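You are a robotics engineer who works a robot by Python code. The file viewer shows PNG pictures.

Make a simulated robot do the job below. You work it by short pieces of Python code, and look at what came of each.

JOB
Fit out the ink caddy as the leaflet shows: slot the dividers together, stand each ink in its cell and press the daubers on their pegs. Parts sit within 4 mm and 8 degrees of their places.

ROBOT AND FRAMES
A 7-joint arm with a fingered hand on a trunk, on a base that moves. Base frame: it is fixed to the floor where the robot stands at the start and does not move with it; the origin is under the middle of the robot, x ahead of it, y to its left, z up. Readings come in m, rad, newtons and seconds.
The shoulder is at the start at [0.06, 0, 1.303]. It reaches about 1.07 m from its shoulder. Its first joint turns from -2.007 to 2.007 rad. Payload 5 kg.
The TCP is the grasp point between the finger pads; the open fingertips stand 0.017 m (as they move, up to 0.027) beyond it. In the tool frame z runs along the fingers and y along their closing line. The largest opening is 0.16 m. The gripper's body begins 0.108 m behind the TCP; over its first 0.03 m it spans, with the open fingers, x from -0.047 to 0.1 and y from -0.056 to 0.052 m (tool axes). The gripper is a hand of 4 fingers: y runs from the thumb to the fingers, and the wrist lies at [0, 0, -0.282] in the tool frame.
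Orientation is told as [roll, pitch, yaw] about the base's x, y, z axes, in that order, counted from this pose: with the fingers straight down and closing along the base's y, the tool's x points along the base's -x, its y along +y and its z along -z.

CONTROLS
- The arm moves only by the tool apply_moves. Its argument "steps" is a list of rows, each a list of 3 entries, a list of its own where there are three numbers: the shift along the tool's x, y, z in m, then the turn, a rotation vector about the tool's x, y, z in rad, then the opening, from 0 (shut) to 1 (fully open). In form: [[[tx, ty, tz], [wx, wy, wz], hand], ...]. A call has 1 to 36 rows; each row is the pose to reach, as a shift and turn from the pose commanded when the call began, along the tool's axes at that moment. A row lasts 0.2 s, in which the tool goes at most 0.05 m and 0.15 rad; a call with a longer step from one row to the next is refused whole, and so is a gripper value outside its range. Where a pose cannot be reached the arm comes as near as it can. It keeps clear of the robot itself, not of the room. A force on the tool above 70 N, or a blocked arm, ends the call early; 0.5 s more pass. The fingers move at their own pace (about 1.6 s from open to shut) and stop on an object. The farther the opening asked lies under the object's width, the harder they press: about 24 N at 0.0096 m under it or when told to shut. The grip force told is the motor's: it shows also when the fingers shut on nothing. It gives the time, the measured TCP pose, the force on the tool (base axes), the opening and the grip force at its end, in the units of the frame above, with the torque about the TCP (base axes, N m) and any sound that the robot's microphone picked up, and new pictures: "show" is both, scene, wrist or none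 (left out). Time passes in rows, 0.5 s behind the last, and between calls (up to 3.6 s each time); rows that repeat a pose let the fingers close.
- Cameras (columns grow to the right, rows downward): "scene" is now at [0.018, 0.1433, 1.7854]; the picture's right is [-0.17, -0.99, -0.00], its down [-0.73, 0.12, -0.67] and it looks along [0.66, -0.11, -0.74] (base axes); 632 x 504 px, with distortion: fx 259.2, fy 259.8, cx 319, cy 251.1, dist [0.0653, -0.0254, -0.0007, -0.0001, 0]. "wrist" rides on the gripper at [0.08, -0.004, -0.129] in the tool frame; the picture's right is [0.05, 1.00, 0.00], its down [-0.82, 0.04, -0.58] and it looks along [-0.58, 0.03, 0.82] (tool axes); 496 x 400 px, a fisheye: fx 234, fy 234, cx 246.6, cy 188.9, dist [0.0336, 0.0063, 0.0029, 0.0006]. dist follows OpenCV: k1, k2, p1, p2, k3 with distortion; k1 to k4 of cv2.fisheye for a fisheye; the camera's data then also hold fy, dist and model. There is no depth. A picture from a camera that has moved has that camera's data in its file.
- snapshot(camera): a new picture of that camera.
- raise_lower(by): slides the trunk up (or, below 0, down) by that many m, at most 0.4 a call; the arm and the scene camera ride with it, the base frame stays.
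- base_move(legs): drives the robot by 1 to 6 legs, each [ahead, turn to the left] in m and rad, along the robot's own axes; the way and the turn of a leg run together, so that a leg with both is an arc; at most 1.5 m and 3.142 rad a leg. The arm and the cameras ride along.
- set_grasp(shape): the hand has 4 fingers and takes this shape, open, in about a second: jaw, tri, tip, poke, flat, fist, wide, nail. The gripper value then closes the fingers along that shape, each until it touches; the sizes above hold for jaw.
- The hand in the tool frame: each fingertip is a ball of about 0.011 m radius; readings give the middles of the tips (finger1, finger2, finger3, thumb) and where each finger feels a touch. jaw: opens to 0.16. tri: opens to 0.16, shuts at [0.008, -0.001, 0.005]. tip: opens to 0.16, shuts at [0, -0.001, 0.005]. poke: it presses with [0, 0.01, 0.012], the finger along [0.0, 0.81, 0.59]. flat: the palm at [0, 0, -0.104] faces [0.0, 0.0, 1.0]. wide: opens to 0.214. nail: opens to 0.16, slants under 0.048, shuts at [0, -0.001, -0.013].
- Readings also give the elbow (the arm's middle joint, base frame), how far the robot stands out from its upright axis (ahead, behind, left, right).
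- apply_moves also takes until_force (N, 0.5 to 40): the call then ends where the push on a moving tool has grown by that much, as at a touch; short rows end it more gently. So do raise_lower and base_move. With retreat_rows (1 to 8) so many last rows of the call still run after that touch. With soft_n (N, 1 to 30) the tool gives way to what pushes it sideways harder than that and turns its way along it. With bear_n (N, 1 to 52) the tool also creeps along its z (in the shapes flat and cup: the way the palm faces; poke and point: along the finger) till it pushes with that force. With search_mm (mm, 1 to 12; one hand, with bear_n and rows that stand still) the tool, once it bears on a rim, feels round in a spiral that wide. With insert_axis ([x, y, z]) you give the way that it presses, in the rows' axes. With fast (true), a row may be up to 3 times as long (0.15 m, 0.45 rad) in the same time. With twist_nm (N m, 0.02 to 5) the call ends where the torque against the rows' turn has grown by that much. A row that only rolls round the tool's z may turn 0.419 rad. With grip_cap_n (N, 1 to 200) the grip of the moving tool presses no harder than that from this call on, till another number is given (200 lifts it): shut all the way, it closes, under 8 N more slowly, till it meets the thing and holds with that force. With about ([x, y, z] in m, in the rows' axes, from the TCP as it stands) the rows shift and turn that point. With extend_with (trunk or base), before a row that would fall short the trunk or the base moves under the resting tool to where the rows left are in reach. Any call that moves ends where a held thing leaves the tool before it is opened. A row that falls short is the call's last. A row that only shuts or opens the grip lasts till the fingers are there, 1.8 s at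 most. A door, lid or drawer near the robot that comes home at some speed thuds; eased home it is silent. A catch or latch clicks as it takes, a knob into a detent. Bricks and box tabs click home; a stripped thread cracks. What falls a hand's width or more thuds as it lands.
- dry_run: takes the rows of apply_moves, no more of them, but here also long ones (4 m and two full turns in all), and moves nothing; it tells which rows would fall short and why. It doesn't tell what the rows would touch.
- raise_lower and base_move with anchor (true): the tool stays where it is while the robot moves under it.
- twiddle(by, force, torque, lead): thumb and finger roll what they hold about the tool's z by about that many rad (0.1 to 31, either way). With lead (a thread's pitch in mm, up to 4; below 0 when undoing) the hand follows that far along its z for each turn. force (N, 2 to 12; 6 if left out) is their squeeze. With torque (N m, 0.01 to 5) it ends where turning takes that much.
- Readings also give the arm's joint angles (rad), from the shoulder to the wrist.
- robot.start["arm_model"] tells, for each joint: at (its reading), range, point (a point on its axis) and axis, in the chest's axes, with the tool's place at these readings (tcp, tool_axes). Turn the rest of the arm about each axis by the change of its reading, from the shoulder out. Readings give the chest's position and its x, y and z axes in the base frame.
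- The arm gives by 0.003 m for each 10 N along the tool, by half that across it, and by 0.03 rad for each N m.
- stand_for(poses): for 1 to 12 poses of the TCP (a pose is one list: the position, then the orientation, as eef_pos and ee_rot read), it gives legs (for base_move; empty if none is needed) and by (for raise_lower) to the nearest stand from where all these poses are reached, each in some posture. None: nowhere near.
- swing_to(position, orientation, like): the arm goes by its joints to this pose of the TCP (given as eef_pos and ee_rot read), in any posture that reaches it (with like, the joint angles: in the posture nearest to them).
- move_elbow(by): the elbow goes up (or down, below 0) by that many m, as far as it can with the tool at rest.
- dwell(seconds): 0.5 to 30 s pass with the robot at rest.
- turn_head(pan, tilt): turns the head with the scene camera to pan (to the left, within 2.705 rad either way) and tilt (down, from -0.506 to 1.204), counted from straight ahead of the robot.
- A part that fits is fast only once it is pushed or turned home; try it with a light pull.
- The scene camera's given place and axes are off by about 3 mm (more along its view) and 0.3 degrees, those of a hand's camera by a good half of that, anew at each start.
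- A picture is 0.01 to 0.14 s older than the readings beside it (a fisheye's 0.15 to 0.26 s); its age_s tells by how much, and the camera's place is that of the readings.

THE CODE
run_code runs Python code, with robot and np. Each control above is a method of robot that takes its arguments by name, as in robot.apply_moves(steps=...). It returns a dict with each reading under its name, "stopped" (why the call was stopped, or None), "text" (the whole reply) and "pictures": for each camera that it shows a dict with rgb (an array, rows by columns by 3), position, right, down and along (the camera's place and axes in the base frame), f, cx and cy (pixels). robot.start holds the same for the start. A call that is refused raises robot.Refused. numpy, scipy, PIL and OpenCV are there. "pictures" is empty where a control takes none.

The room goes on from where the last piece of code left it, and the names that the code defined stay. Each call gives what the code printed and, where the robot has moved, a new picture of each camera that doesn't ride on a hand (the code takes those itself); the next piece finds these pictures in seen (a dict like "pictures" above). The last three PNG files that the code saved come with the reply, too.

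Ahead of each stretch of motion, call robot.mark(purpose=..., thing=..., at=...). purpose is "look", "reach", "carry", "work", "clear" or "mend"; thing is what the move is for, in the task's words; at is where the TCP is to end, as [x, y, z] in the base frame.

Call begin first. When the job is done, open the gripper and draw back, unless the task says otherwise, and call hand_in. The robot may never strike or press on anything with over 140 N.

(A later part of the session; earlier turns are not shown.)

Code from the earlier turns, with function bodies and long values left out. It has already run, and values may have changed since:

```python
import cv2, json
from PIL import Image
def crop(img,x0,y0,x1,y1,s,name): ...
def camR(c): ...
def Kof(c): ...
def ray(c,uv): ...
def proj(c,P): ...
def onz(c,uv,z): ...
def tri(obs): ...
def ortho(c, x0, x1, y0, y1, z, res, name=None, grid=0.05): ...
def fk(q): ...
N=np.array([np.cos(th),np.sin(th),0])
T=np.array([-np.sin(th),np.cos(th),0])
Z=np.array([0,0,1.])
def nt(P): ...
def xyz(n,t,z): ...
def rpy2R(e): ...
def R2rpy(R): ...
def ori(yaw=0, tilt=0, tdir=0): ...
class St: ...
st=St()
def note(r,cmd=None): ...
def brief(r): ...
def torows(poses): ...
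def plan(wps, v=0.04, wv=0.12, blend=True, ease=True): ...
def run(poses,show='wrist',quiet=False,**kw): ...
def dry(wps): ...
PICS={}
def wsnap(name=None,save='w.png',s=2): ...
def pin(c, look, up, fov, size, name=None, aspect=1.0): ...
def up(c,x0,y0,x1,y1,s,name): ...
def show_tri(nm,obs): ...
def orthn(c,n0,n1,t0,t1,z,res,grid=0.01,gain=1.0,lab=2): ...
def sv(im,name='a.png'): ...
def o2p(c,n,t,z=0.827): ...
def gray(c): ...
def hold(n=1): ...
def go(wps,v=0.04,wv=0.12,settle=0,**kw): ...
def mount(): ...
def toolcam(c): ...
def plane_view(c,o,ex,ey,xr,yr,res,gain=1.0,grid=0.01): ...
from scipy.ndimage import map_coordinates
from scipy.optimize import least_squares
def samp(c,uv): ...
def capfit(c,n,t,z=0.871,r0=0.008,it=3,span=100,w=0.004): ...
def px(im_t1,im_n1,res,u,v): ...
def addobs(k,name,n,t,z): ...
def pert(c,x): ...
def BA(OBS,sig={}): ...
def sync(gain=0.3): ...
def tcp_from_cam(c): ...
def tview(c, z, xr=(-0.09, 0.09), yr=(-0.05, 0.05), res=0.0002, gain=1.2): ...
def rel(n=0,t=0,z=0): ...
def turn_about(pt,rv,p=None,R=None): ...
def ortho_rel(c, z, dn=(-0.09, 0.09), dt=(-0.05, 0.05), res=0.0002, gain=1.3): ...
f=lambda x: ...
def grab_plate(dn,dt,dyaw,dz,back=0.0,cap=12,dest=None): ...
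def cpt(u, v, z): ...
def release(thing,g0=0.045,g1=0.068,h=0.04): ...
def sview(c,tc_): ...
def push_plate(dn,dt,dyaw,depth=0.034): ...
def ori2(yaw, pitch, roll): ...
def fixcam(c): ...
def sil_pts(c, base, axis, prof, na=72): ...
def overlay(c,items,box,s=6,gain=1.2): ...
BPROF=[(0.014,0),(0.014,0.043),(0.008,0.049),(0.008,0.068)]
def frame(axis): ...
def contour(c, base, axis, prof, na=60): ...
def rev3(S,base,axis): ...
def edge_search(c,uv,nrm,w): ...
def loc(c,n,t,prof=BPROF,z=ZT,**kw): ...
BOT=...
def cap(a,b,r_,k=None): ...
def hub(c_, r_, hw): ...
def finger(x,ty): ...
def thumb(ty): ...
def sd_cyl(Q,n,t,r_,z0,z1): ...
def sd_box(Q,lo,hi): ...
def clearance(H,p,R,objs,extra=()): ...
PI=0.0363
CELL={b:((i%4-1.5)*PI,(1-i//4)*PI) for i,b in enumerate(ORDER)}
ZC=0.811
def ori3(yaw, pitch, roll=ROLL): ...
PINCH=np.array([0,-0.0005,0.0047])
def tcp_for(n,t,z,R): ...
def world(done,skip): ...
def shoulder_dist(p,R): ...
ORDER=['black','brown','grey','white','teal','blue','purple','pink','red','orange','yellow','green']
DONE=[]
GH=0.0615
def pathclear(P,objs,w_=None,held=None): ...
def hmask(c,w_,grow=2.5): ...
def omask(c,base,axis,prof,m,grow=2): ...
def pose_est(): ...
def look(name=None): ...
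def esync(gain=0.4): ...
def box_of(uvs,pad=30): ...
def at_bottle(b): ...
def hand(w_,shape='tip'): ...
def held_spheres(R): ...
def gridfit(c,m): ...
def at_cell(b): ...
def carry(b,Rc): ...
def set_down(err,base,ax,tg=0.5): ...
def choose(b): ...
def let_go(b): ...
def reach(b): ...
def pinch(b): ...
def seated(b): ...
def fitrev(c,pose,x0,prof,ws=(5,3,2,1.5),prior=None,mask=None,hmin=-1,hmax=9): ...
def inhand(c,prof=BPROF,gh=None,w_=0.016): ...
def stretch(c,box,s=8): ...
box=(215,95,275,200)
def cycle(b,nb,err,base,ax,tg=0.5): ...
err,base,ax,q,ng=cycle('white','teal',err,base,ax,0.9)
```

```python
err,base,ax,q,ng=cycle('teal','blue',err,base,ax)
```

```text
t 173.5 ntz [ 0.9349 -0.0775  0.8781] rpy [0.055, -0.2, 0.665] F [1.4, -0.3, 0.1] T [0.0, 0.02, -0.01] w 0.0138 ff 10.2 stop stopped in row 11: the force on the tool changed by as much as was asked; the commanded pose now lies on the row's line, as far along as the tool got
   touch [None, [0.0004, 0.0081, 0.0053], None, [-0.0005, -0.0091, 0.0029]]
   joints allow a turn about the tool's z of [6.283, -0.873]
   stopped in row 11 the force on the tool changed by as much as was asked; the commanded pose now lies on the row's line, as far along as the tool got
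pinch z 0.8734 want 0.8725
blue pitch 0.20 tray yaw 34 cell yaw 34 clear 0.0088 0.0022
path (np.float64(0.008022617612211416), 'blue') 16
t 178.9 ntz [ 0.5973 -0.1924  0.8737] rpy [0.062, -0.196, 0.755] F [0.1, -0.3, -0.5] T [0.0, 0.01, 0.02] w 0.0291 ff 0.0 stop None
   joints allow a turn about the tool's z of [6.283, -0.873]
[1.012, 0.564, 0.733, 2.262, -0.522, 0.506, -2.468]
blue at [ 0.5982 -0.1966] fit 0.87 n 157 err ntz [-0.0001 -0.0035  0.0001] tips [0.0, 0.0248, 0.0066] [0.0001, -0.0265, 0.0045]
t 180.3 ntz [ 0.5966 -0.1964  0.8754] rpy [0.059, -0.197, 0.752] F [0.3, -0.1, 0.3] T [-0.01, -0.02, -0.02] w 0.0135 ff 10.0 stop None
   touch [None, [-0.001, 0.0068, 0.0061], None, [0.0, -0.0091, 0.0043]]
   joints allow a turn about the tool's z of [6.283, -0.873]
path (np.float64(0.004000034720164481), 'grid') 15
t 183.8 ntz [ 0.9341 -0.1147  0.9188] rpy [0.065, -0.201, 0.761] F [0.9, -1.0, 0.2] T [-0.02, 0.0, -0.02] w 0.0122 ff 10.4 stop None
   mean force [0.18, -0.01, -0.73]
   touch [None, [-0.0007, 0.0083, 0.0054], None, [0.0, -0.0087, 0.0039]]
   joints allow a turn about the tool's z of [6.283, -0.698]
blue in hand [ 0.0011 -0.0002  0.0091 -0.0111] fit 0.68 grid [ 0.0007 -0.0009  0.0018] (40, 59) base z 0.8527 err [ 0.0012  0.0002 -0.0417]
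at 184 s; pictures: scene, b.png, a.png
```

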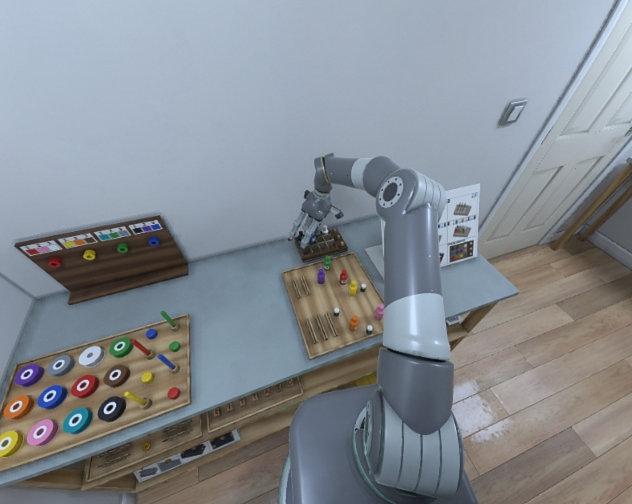

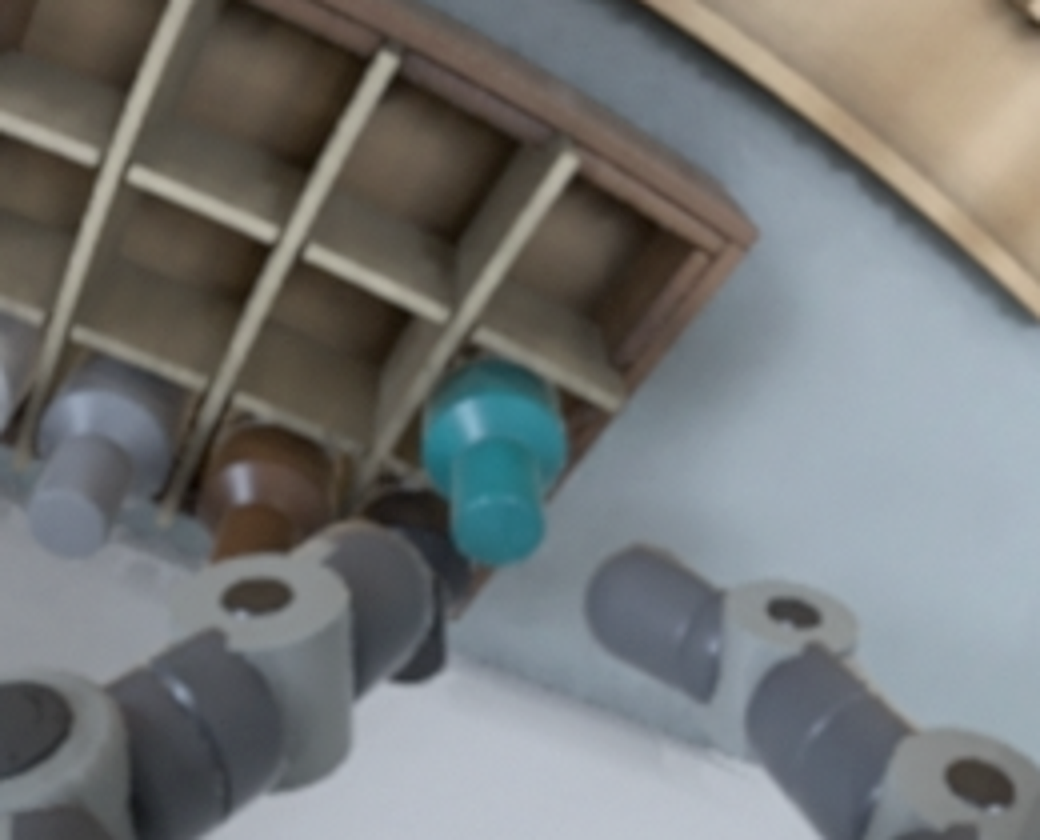

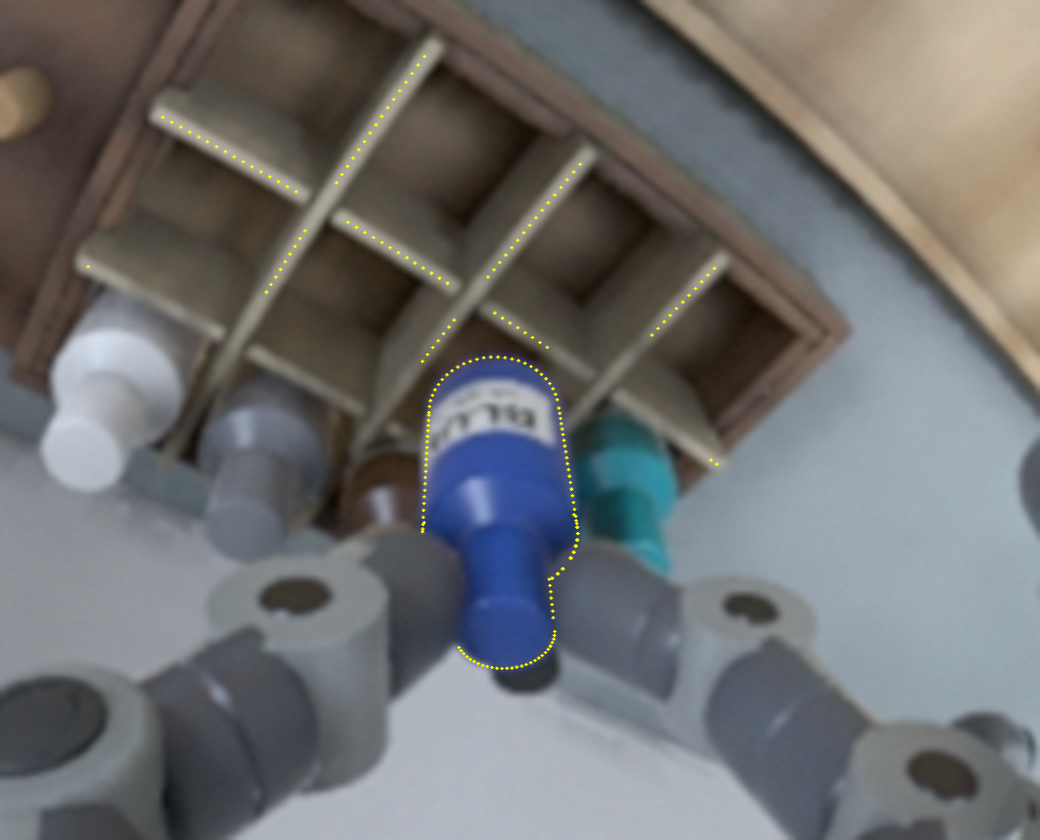

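```python
for k in ORDER[6:]: BOT[k]=(BOT[k][0]-0.0004,BOT[k][1]-0.0015)
err,base,ax,q,ng=cycle('blue','purple',err,base,ax)
```

```text
t 186.8 ntz [ 0.9351 -0.1133  0.8781] rpy [0.056, -0.201, 0.765] F [0.0, 0.7, 1.7] T [0.02, 0.01, 0.01] w 0.0125 ff 9.8 stop stopped in row 12: the force on the tool changed by as much as was asked; the commanded pose now lies on the row's line, as far along as the tool got
   touch [None, [-0.0015, 0.0087, 0.006], None, [-0.0009, -0.0088, 0.0038]]
   joints allow a turn about the tool's z of [6.283, -0.698]
   stopped in row 12 the force on the tool changed by as much as was asked; the commanded pose now lies on the row's line, as far along as the tool got
pinch z 0.8735 want 0.8725
purple pitch 0.20 tray yaw 34 cell yaw 34 clear 0.0130 0.0022
path (np.float64(0.008022617612211416), 'purple') 11
t 191.0 ntz [ 0.7543 -0.0912  0.8741] rpy [0.055, -0.199, 0.762] F [-0.2, -0.4, 0.8] T [-0.03, 0.02, 0.01] w 0.0274 ff 0.2 stop None
   joints allow a turn about the tool's z of [6.283, -1.047]
[0.565, 0.735, 0.672, 1.911, -0.644, 0.654, -2.159]
purple at [ 0.7541 -0.0922] fit 0.92 n 157 err ntz [-0.0009 -0.001  -0.0002] tips [-0.0002, 0.0259, 0.0078] [-0.0013, -0.026, 0.0038]
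t 192.7 ntz [ 0.753  -0.0928  0.8753] rpy [0.055, -0.199, 0.762] F [0.1, -0.5, -0.5] T [0.03, -0.02, 0.03] w 0.0139 ff 9.5 stop None
   touch [None, [-0.0014, 0.007, 0.0056], None, [-0.0027, -0.0086, 0.0037]]
   joints allow a turn about the tool's z of [6.283, -1.047]
path (np.float64(0.004000049080706459), 'grid') 10
t 195.2 ntz [ 0.9361 -0.1492  0.9182] rpy [0.055, -0.199, 0.762] F [0.5, -0.3, 0.7] T [-0.01, -0.01, 0.0] w 0.0136 ff 9.9 stop None
   mean force [0.57, -0.17, -0.71]
   touch [None, [-0.0008, 0.008, 0.0064], None, [-0.0021, -0.0088, 0.0043]]
   joints allow a turn about the tool's z of [6.283, -0.524]
purple in hand [ 0.002   0.0007  0.006  -0.0019] fit 0.84 grid [ 0.0004 -0.0008  0.0016] (26, 46) base z 0.8519 err [-0.0013 -0.0014 -0.0409]
at 195 s; pictures: scene, b.png, a.png
```

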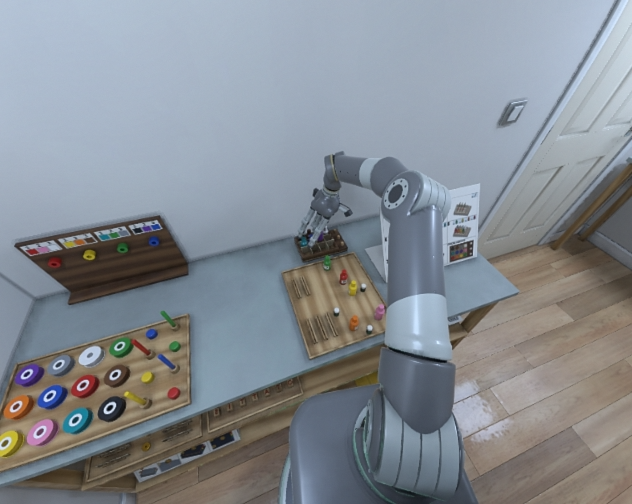

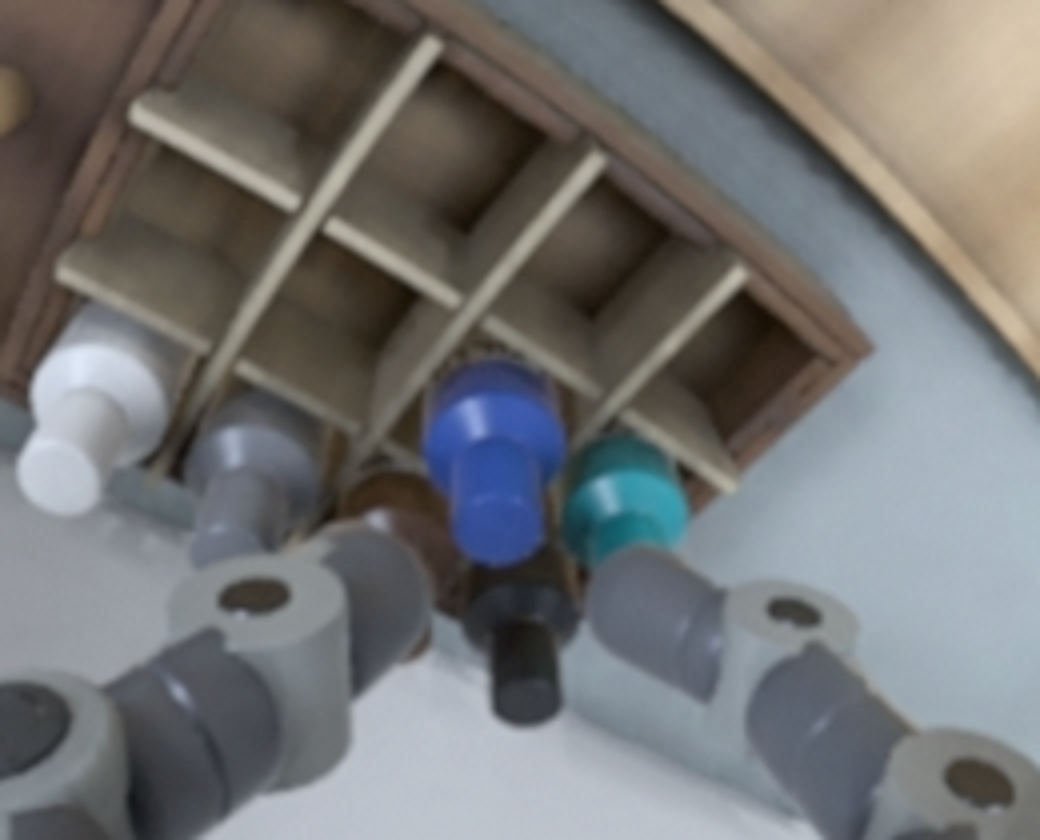

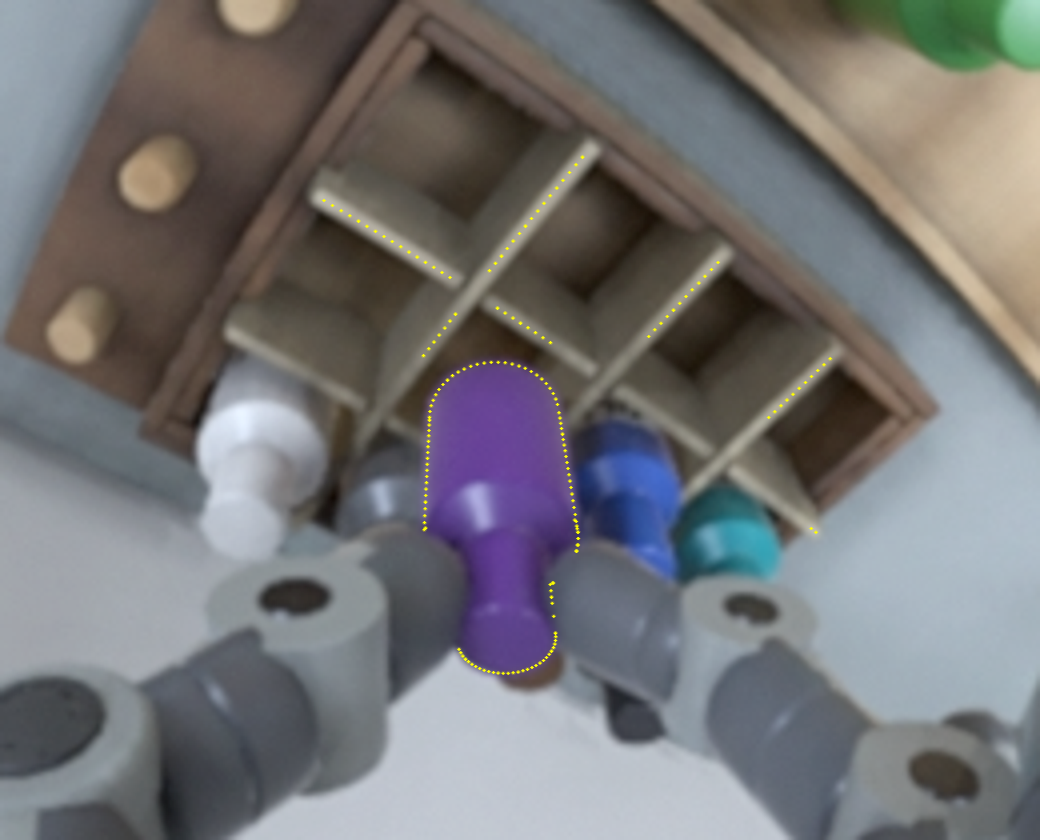

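```python
def pinch(b):
    err,q=at_bottle(b)
    err=err-0.0011*st.eR[:,0]*np.array([1,1,0])
    assert np.abs(nt(err)).max()<0.004 and q>0.5 and 'touch' not in st.r
    p0=st.cp+err*np.array([1,1,0.6])
    r=run([(p0,st.cR,0.15),(p0,st.cR,0.0)],grip_cap_n=10)
    t_=r.get('touch');assert t_ and t_[1] and t_[3] and 0.010<r['width']<0.018
    esync(0.0)
    sync(0.3)
for k in ORDER[7:]: BOT[k]=(BOT[k][0]+0.0004,BOT[k][1]+0.0005)
err,base,ax,q,ng=cycle('purple','pink',err,base,ax)
```

```text
t 198.1 ntz [ 0.9353 -0.1501  0.8787] rpy [0.055, -0.199, 0.762] F [0.1, 0.2, 2.1] T [0.0, 0.01, 0.0] w 0.0135 ff 10.0 stop stopped in row 12: the force on the tool changed by as much as was asked; the commanded pose now lies on the row's line, as far along as the tool got
   touch [None, [-0.0011, 0.0079, 0.0058], None, [-0.0017, -0.0095, 0.0042]]
   joints allow a turn about the tool's z of [6.283, -0.524]
   stopped in row 12 the force on the tool changed by as much as was asked; the commanded pose now lies on the row's line, as far along as the tool got
pinch z 0.8736 want 0.8725
pink pitch 0.12 tray yaw 42 cell yaw 42 clear 0.0240 0.0060
path (np.float64(0.008022524651439752), 'pink') 16
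t 203.6 ntz [ 0.5479 -0.2327  0.874 ] rpy [0.059, -0.125, 0.901] F [0.8, 0.6, 0.7] T [-0.01, 0.03, -0.01] w 0.0295 ff 0.3 stop None
   joints allow a turn about the tool's z of [6.283, -0.698]
[1.117, 0.548, 0.737, 2.279, -0.614, 0.597, -2.667]
pink at [ 0.5486 -0.2299] fit 0.88 n 152 err ntz [-0.0008  0.002   0.0003] tips [0.0002, 0.0256, 0.0064] [-0.0001, -0.0267, 0.004]
t 205.0 ntz [ 0.5493 -0.23    0.8741] rpy [0.059, -0.125, 0.901] F [0.1, -0.4, 0.3] T [0.01, -0.03, 0.03] w 0.0144 ff 9.8 stop None
   touch [None, [-0.0007, 0.0075, 0.0047], None, [0.0006, -0.0093, 0.0041]]
   joints allow a turn about the tool's z of [6.283, -0.698]
path (np.float64(0.004000057881744913), 'grid') 16
t 208.9 ntz [ 0.9365 -0.1854  0.917 ] rpy [0.06, -0.124, 0.902] F [0.1, -0.1, -1.0] T [0.01, -0.01, 0.0] w 0.0135 ff 9.6 stop None
   mean force [0.1, 0.16, -0.91]
   touch [None, [0.0008, 0.0074, 0.0048], None, [0.0012, -0.0098, 0.0039]]
   joints allow a turn about the tool's z of [6.283, -0.175]
pink in hand [-0.0002 -0.0002 -0.0014  0.0156] fit 0.9 grid [ 0.0007 -0.0007  0.0009] (10, 38) base z 0.8511 err [ 0.0007 -0.0001 -0.0401]
at 209 s; pictures: scene, b.png, a.png
```

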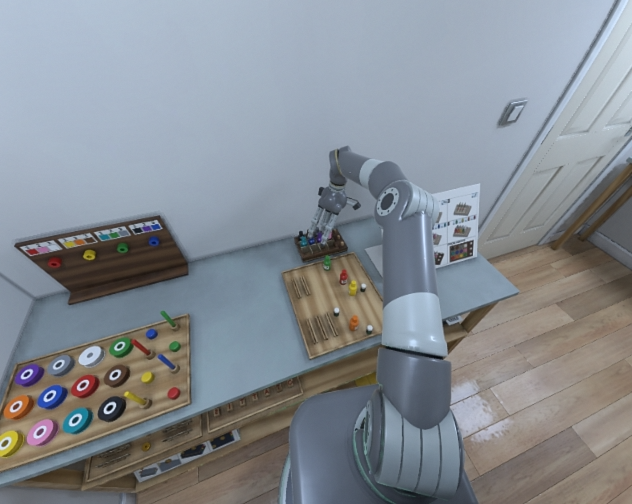

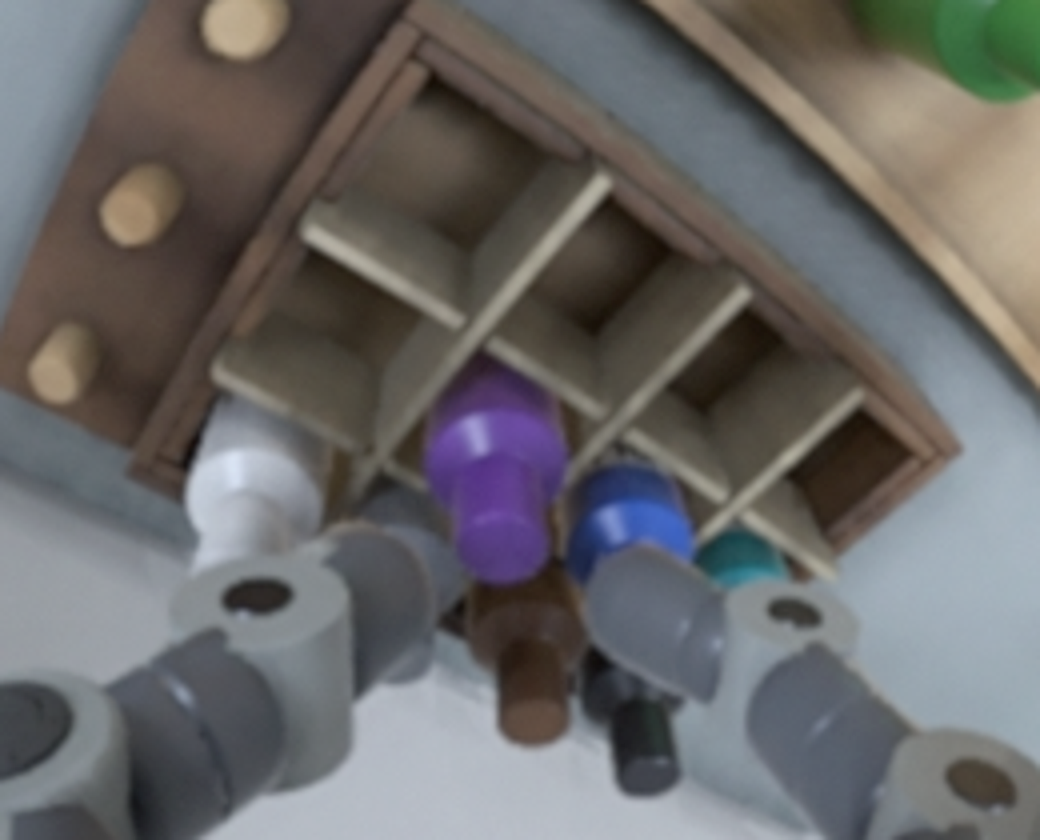

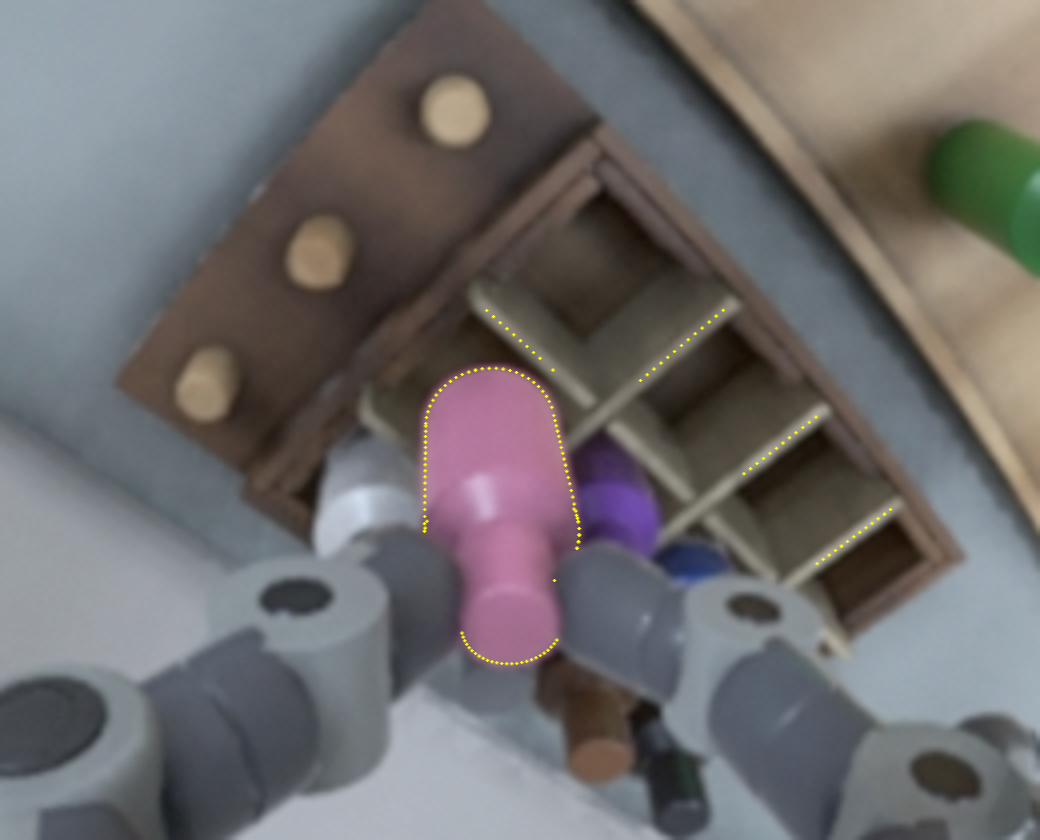

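```python
CN,CTt,CY=0.9373,-0.1313,0.010
import inspect
def gridfit(c,m):
    L=[]
    for v in(-0.5*PI,0.5*PI): L+=[(u,v,1,0) for u in np.arange(-0.072,0.0721,0.002) if min(abs(u-k*PI) for k in(-1,0,1))>0.005]
    for u in(-PI,0,PI): L+=[(u,v,0,1) for v in np.arange(-0.054,0.0541,0.002) if min(abs(v-k*PI) for k in(-.5,.5))>0.005]
    L=np.array(L)
    def P3(x,u,v):
        a=CY+x[2];return (CN+x[0]+v*np.cos(a)-u*np.sin(a))[:,None]*N+(CTt+x[1]+u*np.cos(a)+v*np.sin(a))[:,None]*T+0.8455*Z
    x=np.zeros(3);G=cv2.cvtColor(c['rgb'],cv2.COLOR_RGB2GRAY).astype(np.float32)
    for w_ in(0.003,0.002,0.0015):
        s=np.arange(-w_,w_+1e-9,0.0002)
        def I(o):
            uv=np.stack([proj(c,P3(x,L[:,0]+(d+o)*L[:,3],L[:,1]+(d+o)*L[:,2])) for d in s],1)
            return map_coordinates(G,[uv[...,1],uv[...,0]],order=3,mode='nearest'),uv
        I0,uv=I(0);sc_=(I(-0.0009)[0]+I0+I(0.0009)[0])/3-(I(0.0026)[0]+I(-0.0026)[0])/2
        k=sc_.argmax(1);i=np.arange(len(L));uvk=uv[i,k]
        vis=m[uv[...,1].clip(0,399).astype(int),uv[...,0].clip(0,495).astype(int)].max(1)==0
        ok=vis&(sc_[i,k]>10)&(k>0)&(k<len(s)-1)&(uvk[:,1]>2)
        E=P3(x,L[:,0]+s[k]*L[:,3],L[:,1]+s[k]*L[:,2])[ok];Lk=L[ok];dirs=Lk[:,3:4]*T+Lk[:,2:3]*N
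        r_=least_squares(lambda y:np.r_[np.sum((P3(y,Lk[:,0],Lk[:,1])-E)*dirs,1),y[0]*0.5,y[1]*0.5,y[2]*0.25],x,loss='cauchy',f_scale=0.0005,x_scale=1e-3);x=r_.x
    good=np.abs(r_.fun[:-3])<0.0006
    return x,(int((good&(Lk[:,2]==1)).sum()),int((good&(Lk[:,3]==1)).sum())),proj(c,P3(x,Lk[:,0],Lk[:,1])) if len(Lk) else np.zeros((0,2)),lambda u,v,z:P3(x,np.array([u]),np.array([v]))[0]+(z-0.8455)*Z
def at_cell(b):
    c=look(b+'_hov');(base,ax),x,q,uv,m=inhand(c)
    m=omask(c,base,ax,BPROF,m)
    for d in DONE: m=omask(c,cpt(*CELL[d],ZC+0.034),Z,[(r_,max(h-0.034,0)) for r_,h in BPROF],m,3)
    gx,ng,guv,cp_=gridfit(c,m)
    err=cp_(*CELL[b],ZC)-base
    print(b,'in hand',x,'fit',round(q,2),'grid',gx,ng,'base z %.4f'%base[2],'err',nt(err))
    rim=[proj(c,[cp_(u,v,0.8325) for u,v in pts2]) for pts2 in([(u,-0.0625) for u in np.arange(-0.08,0.081,0.004)],[(-0.0805,v) for v in np.arange(-0.06,0.061,0.004)],[(0.0805,v) for v in np.arange(-0.06,0.061,0.004)])]
    sv(overlay(c,[uv,guv]+rim,(120,20,380,230),4),'a.png')
    return err,base,ax,q,ng
err,base,ax,q,ng=cycle('pink','red',err,base,ax)
```

```text
t 211.8 ntz [ 0.9381 -0.184   0.876 ] rpy [0.069, -0.126, 0.901] F [0.3, -0.3, 1.0] T [-0.01, -0.04, 0.02] w 0.0134 ff 9.6 stop stopped in row 12: the force on the tool changed by as much as was asked; the commanded pose now lies on the row's line, as far along as the tool got
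   touch [None, [0.0012, 0.0083, 0.0058], None, [0.0013, -0.0094, 0.0039]]
   joints allow a turn about the tool's z of [6.283, -0.175]
   stopped in row 12 the force on the tool changed by as much as was asked; the commanded pose now lies on the row's line, as far along as the tool got
pinch z 0.8725 want 0.8725
red pitch 0.20 tray yaw 28 cell yaw 28 clear 0.0350 0.0024
path (np.float64(0.008022617612211451), 'red') 12
t 216.6 ntz [ 0.7221 -0.171   0.8748] rpy [0.064, -0.202, 0.664] F [-0.1, 0.6, 0.8] T [0.01, 0.0, 0.02] w 0.0282 ff 0.0 stop None
   joints allow a turn about the tool's z of [6.283, -1.047]
[0.745, 0.717, 0.679, 1.953, -0.613, 0.641, -2.243]
red at [ 0.7242 -0.17  ] fit 0.85 n 159 err ntz [0.0004 0.0007 0.0004] tips [0.0, 0.0255, 0.0063] [-0.0002, -0.0265, 0.0038]
t 218.3 ntz [ 0.723  -0.1708  0.8748] rpy [0.064, -0.202, 0.664] F [-0.4, -0.3, 0.4] T [-0.04, 0.01, -0.02] w 0.0135 ff 9.2 stop None
   touch [None, [-0.0004, 0.008, 0.0047], None, [-0.0003, -0.0095, 0.0047]]
   joints allow a turn about the tool's z of [6.283, -1.047]
path (np.float64(0.004000043129496268), 'grid') 11
t 221.1 ntz [ 0.8992 -0.0785  0.9179] rpy [0.064, -0.201, 0.664] F [-1.0, 0.0, -0.4] T [-0.01, 0.04, 0.02] w 0.0128 ff 9.8 stop None
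   mean force [0.21, -0.26, -0.36]
   touch [None, [-0.0004, 0.0077, 0.0068], None, [0.0003, -0.009, 0.0033]]
   joints allow a turn about the tool's z of [6.283, -0.873]
red in hand [-0.0008 -0.0009 -0.0675 -0.0507] fit 0.68 grid [-0.0007 -0.0015 -0.    ] (27, 55) base z 0.8520 err [-0.0041 -0.0022 -0.041 ]
at 221 s; pictures: scene, b.png, a.png
```

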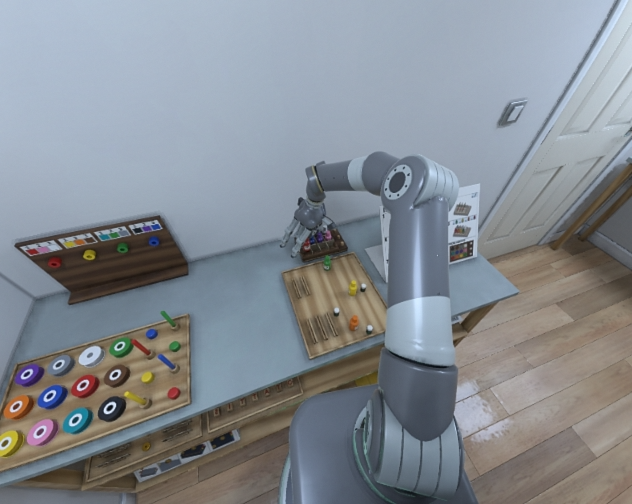

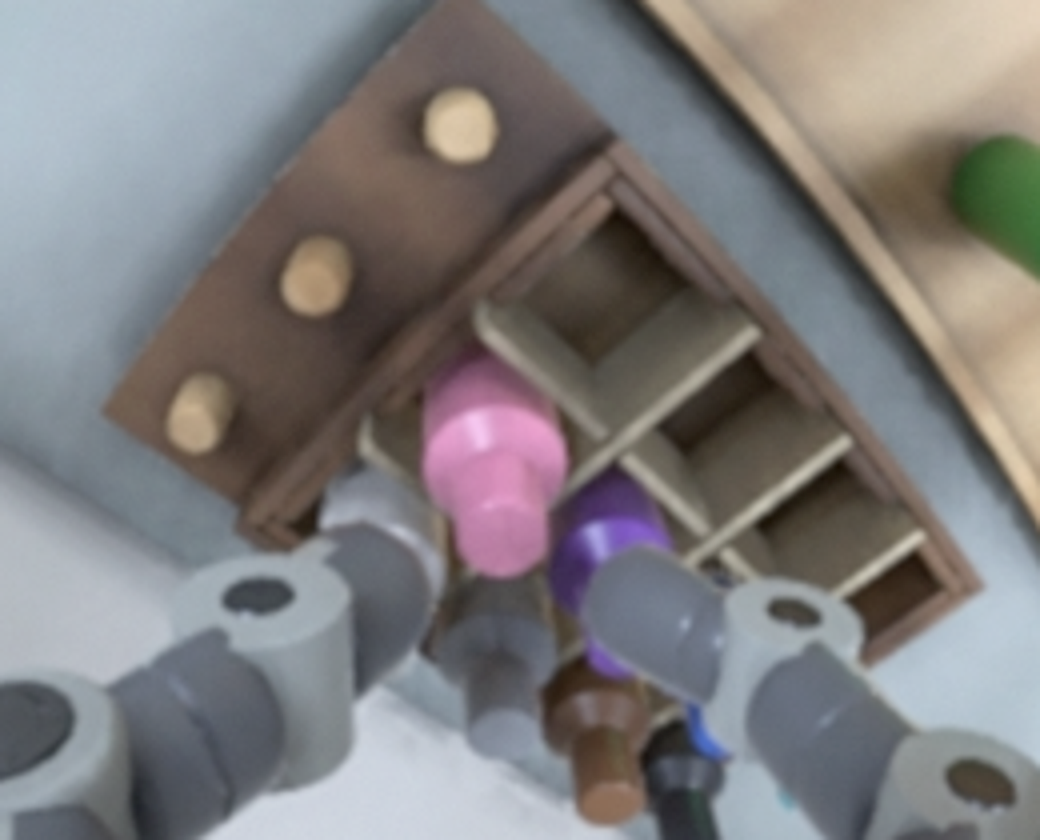

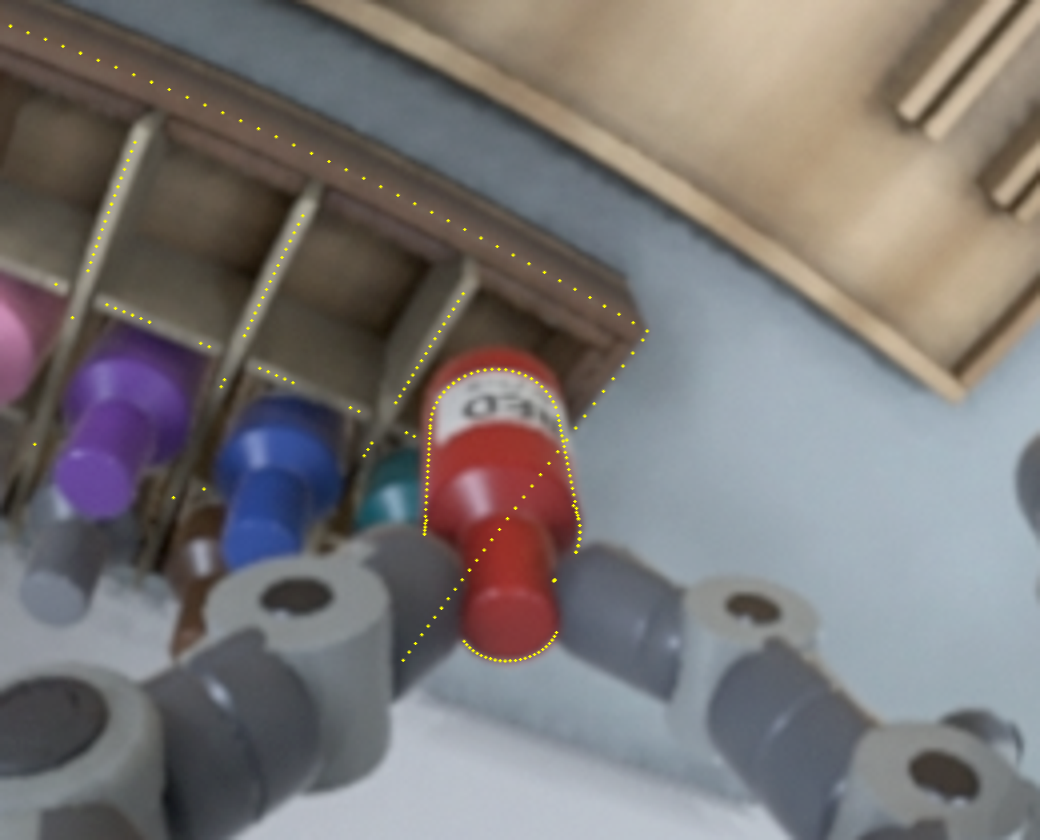

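```python
def inhand(c,prof=BPROF,gh=None,w_=0.016,ws=(2,1.5,1.2)):
    gh=GH if gh is None else gh
    pc=st.ep+st.eR@PINCH
    def pose(x):
        ax=Z+x[2]*N+x[3]*T;ax/=np.linalg.norm(ax);return pc+xyz(x[0],x[1],0)-ax*gh,ax
    m=hmask(c,w_,1.5)
    x,q,uv=fitrev(c,pose,np.zeros(4),prof,ws=ws,mask=m,prior=lambda y:np.r_[y[0]/0.004,y[1]/0.004,y[2]/0.05,y[3]/0.05])
    return pose(x),x,q,uv,m
err,base,ax,q,ng=at_cell('red')
```

```text
red in hand [-0.0009 -0.0008 -0.0035  0.0094] fit 0.81 grid [-0.0006 -0.0015 -0.0002] (26, 53) base z 0.8518 err [ 0.      0.0015 -0.0408]
at 221 s; pictures: a.png
```

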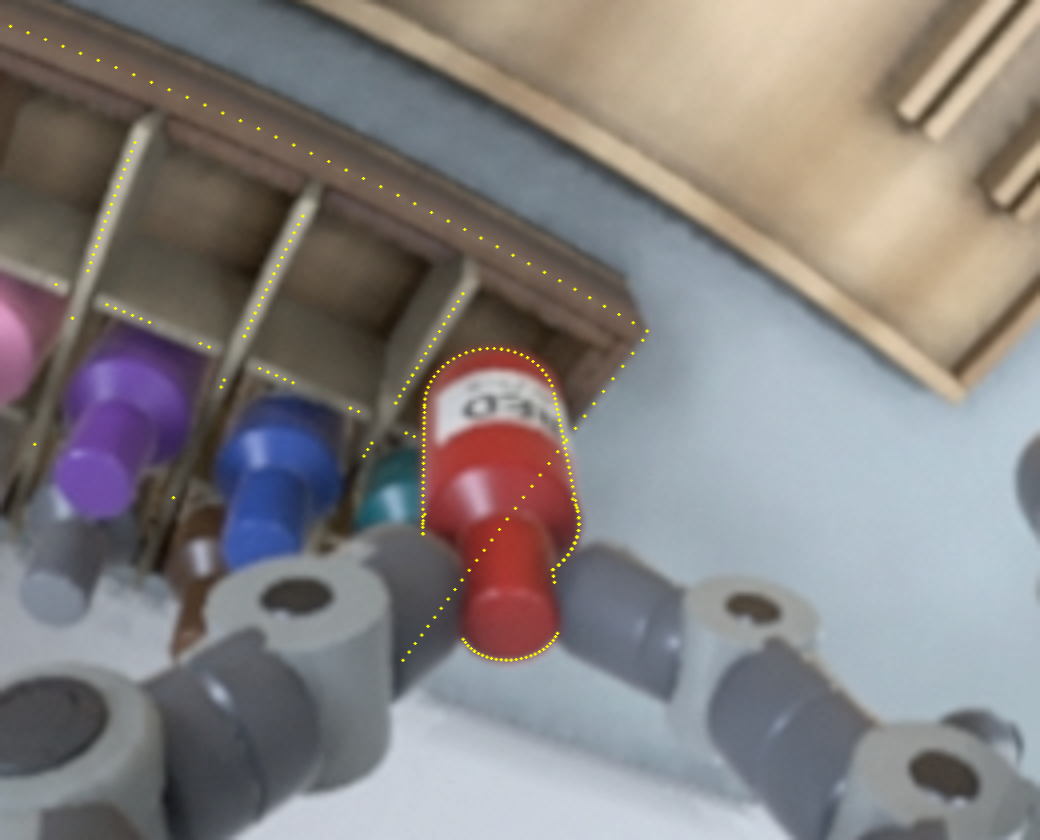

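```python
err,base,ax,q,ng=cycle('red','orange',err*np.array([1,0.85,1]),base,ax)
```

```text
t 224.0 ntz [ 0.9008 -0.0778  0.8768] rpy [0.064, -0.202, 0.664] F [0.3, -0.5, 1.7] T [0.02, -0.01, 0.0] w 0.0127 ff 10.2 stop stopped in row 12: the force on the tool changed by as much as was asked; the commanded pose now lies on the row's line, as far along as the tool got
   touch [None, [0.0, 0.0078, 0.0061], None, [-0.0002, -0.0094, 0.0055]]
   joints allow a turn about the tool's z of [6.283, -0.873]
   stopped in row 12 the force on the tool changed by as much as was asked; the commanded pose now lies on the row's line, as far along as the tool got
pinch z 0.8724 want 0.8725
orange pitch 0.20 tray yaw 34 cell yaw 34 clear 0.0399 0.0022
path (np.float64(0.008022617612211354), 'orange') 16
t 229.4 ntz [ 0.5391 -0.1296  0.8756] rpy [0.062, -0.2, 0.757] F [-0.2, -0.5, 0.3] T [-0.01, 0.0, -0.01] w 0.0275 ff 0.1 stop None
   joints allow a turn about the tool's z of [6.283, -1.222]
[1.059, 0.452, 0.827, 2.499, -0.511, 0.351, -2.311]
orange at [ 0.5414 -0.1304] fit 0.76 n 156 err ntz [ 0.0015 -0.0019 -0.0011] tips [-0.0004, 0.025, 0.0071] [0.0005, -0.0273, 0.0042]
t 231.0 ntz [ 0.5409 -0.1306  0.8751] rpy [0.061, -0.2, 0.757] F [-0.5, -0.1, -0.9] T [0.02, 0.0, 0.02] w 0.0136 ff 10.1 stop None
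   touch [None, [0.0004, 0.0081, 0.0055], None, [0.0004, -0.0088, 0.0039]]
   joints allow a turn about the tool's z of [6.283, -1.222]
path (np.float64(0.0040000021395879114), 'grid') 15
t 234.7 ntz [ 0.898  -0.1125  0.9182] rpy [0.064, -0.199, 0.757] F [-1.0, -0.3, 0.4] T [-0.04, -0.02, -0.01] w 0.0131 ff 10.2 stop None
   mean force [0.03, 0.14, -0.51]
   touch [None, [-0.0005, 0.0081, 0.0059], None, [-0.0003, -0.0088, 0.0036]]
   joints allow a turn about the tool's z of [6.283, -0.698]
orange in hand [-0.0002 -0.0011  0.0082  0.0004] fit 0.69 grid [-0.0006  0.0006 -0.0009] (22, 44) base z 0.8519 err [ 0.0015  0.0002 -0.0409]
at 235 s; pictures: scene, b.png, a.png
```

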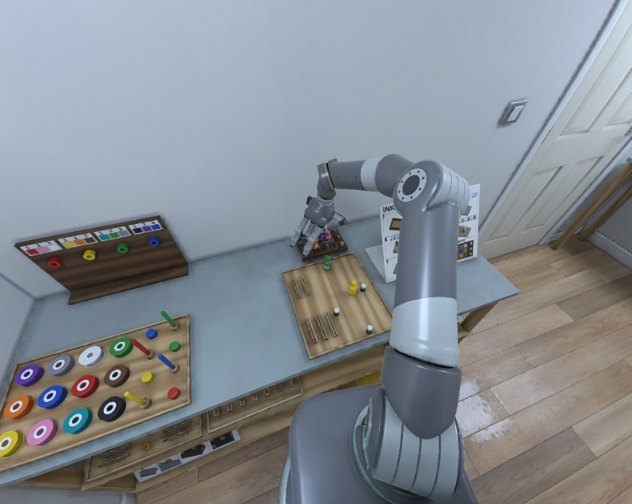

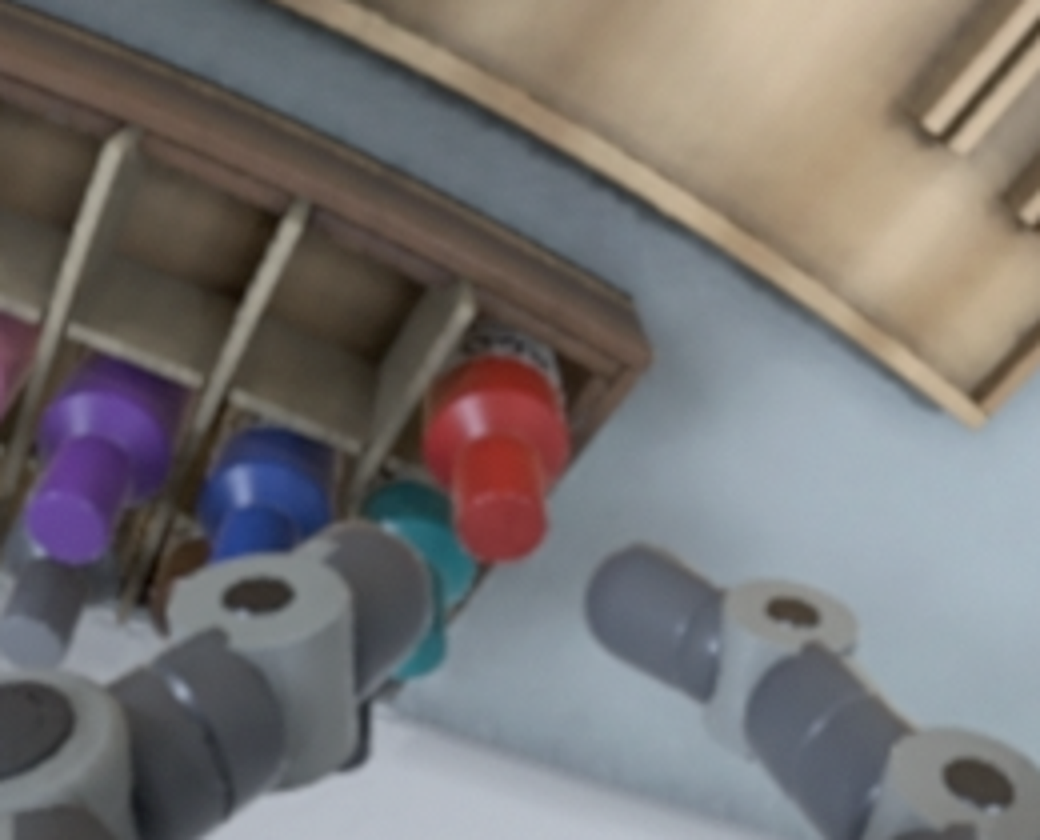

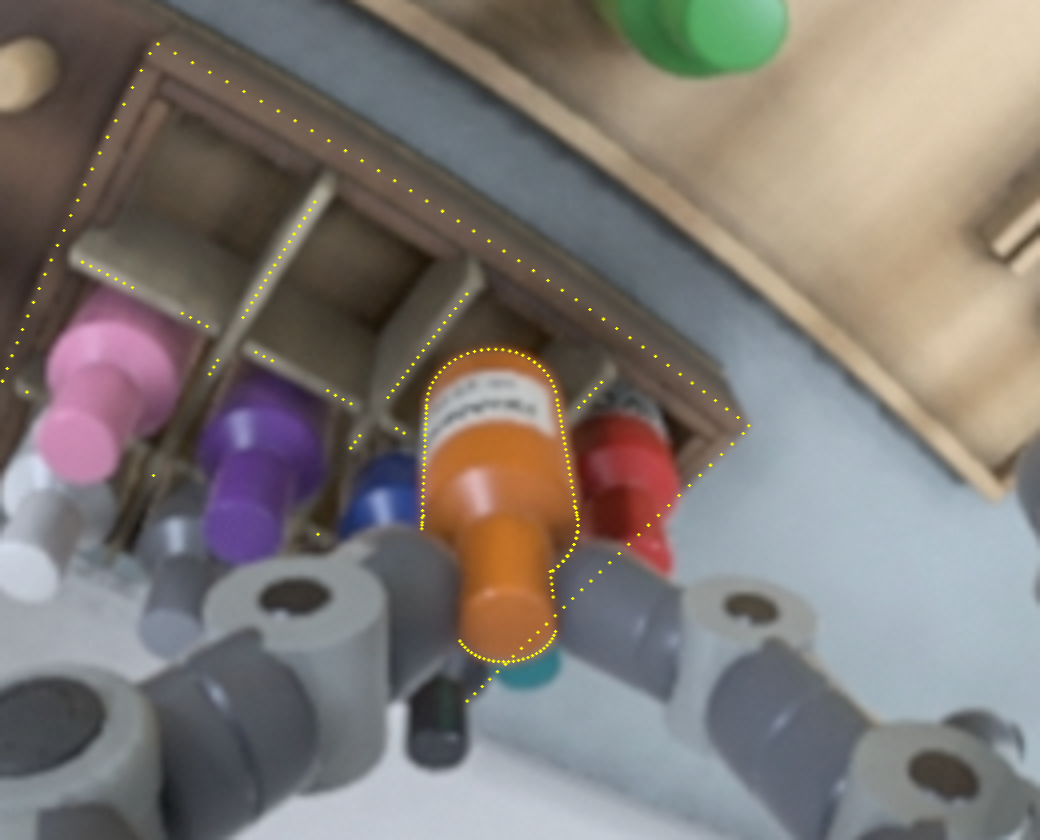

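```python
BOT['yellow']=(0.6677,-0.1830)
err,base,ax,q,ng=cycle('orange','yellow',err,base,ax)
```

```text
t 237.7 ntz [ 0.9001 -0.1135  0.878 ] rpy [0.061, -0.198, 0.758] F [0.1, 0.7, 1.8] T [-0.02, 0.0, 0.0] w 0.0131 ff 9.6 stop stopped in row 12: the force on the tool changed by as much as was asked; the commanded pose now lies on the row's line, as far along as the tool got
   touch [None, [-0.0004, 0.0082, 0.0048], None, [-0.0002, -0.0089, 0.0041]]
   joints allow a turn about the tool's z of [6.283, -0.698]
   stopped in row 12 the force on the tool changed by as much as was asked; the commanded pose now lies on the row's line, as far along as the tool got
pinch z 0.8728 want 0.8725
yellow pitch 0.20 tray yaw 34 cell yaw 34 clear 0.0242 0.0022
path (np.float64(0.008022617612211375), 'yellow') 13
t 242.3 ntz [ 0.6673 -0.1848  0.8738] rpy [0.058, -0.198, 0.766] F [0.6, 0.0, -0.2] T [0.01, 0.0, 0.0] w 0.0284 ff 0.1 stop None
   joints allow a turn about the tool's z of [6.283, -0.873]
[0.911, 0.684, 0.764, 2.089, -0.668, 0.609, -2.335]
yellow at [ 0.6665 -0.1845] fit 0.77 n 159 err ntz [-0.0014 -0.0005  0.0005] tips [-0.0005, 0.0247, 0.0067] [-0.0002, -0.0267, 0.0043]
t 243.8 ntz [ 0.6673 -0.1848  0.8741] rpy [0.058, -0.198, 0.766] F [0.3, 1.0, -0.8] T [-0.04, 0.02, -0.01] w 0.0149 ff 9.6 stop None
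   touch [None, [0.0, 0.0067, 0.0061], None, [0.0004, -0.0098, 0.0039]]
   joints allow a turn about the tool's z of [6.283, -0.873]
path (np.float64(0.004000017471790308), 'grid') 12
t 246.8 ntz [ 0.9012 -0.1502  0.9181] rpy [0.058, -0.198, 0.766] F [-0.9, 1.1, 0.6] T [-0.01, 0.0, -0.01] w 0.0147 ff 9.9 stop None
   mean force [0.37, -0.02, -0.14]
   touch [None, [0.0001, 0.0076, 0.0057], None, [0.0006, -0.0099, 0.0042]]
   joints allow a turn about the tool's z of [6.283, -0.698]
yellow in hand [ 0.0019  0.0003  0.0181 -0.0006] fit 0.83 grid [-0.001  -0.0004  0.0006] (17, 25) base z 0.8518 err [-0.0023 -0.0007 -0.0408]
at 247 s; pictures: scene, b.png, a.png
```

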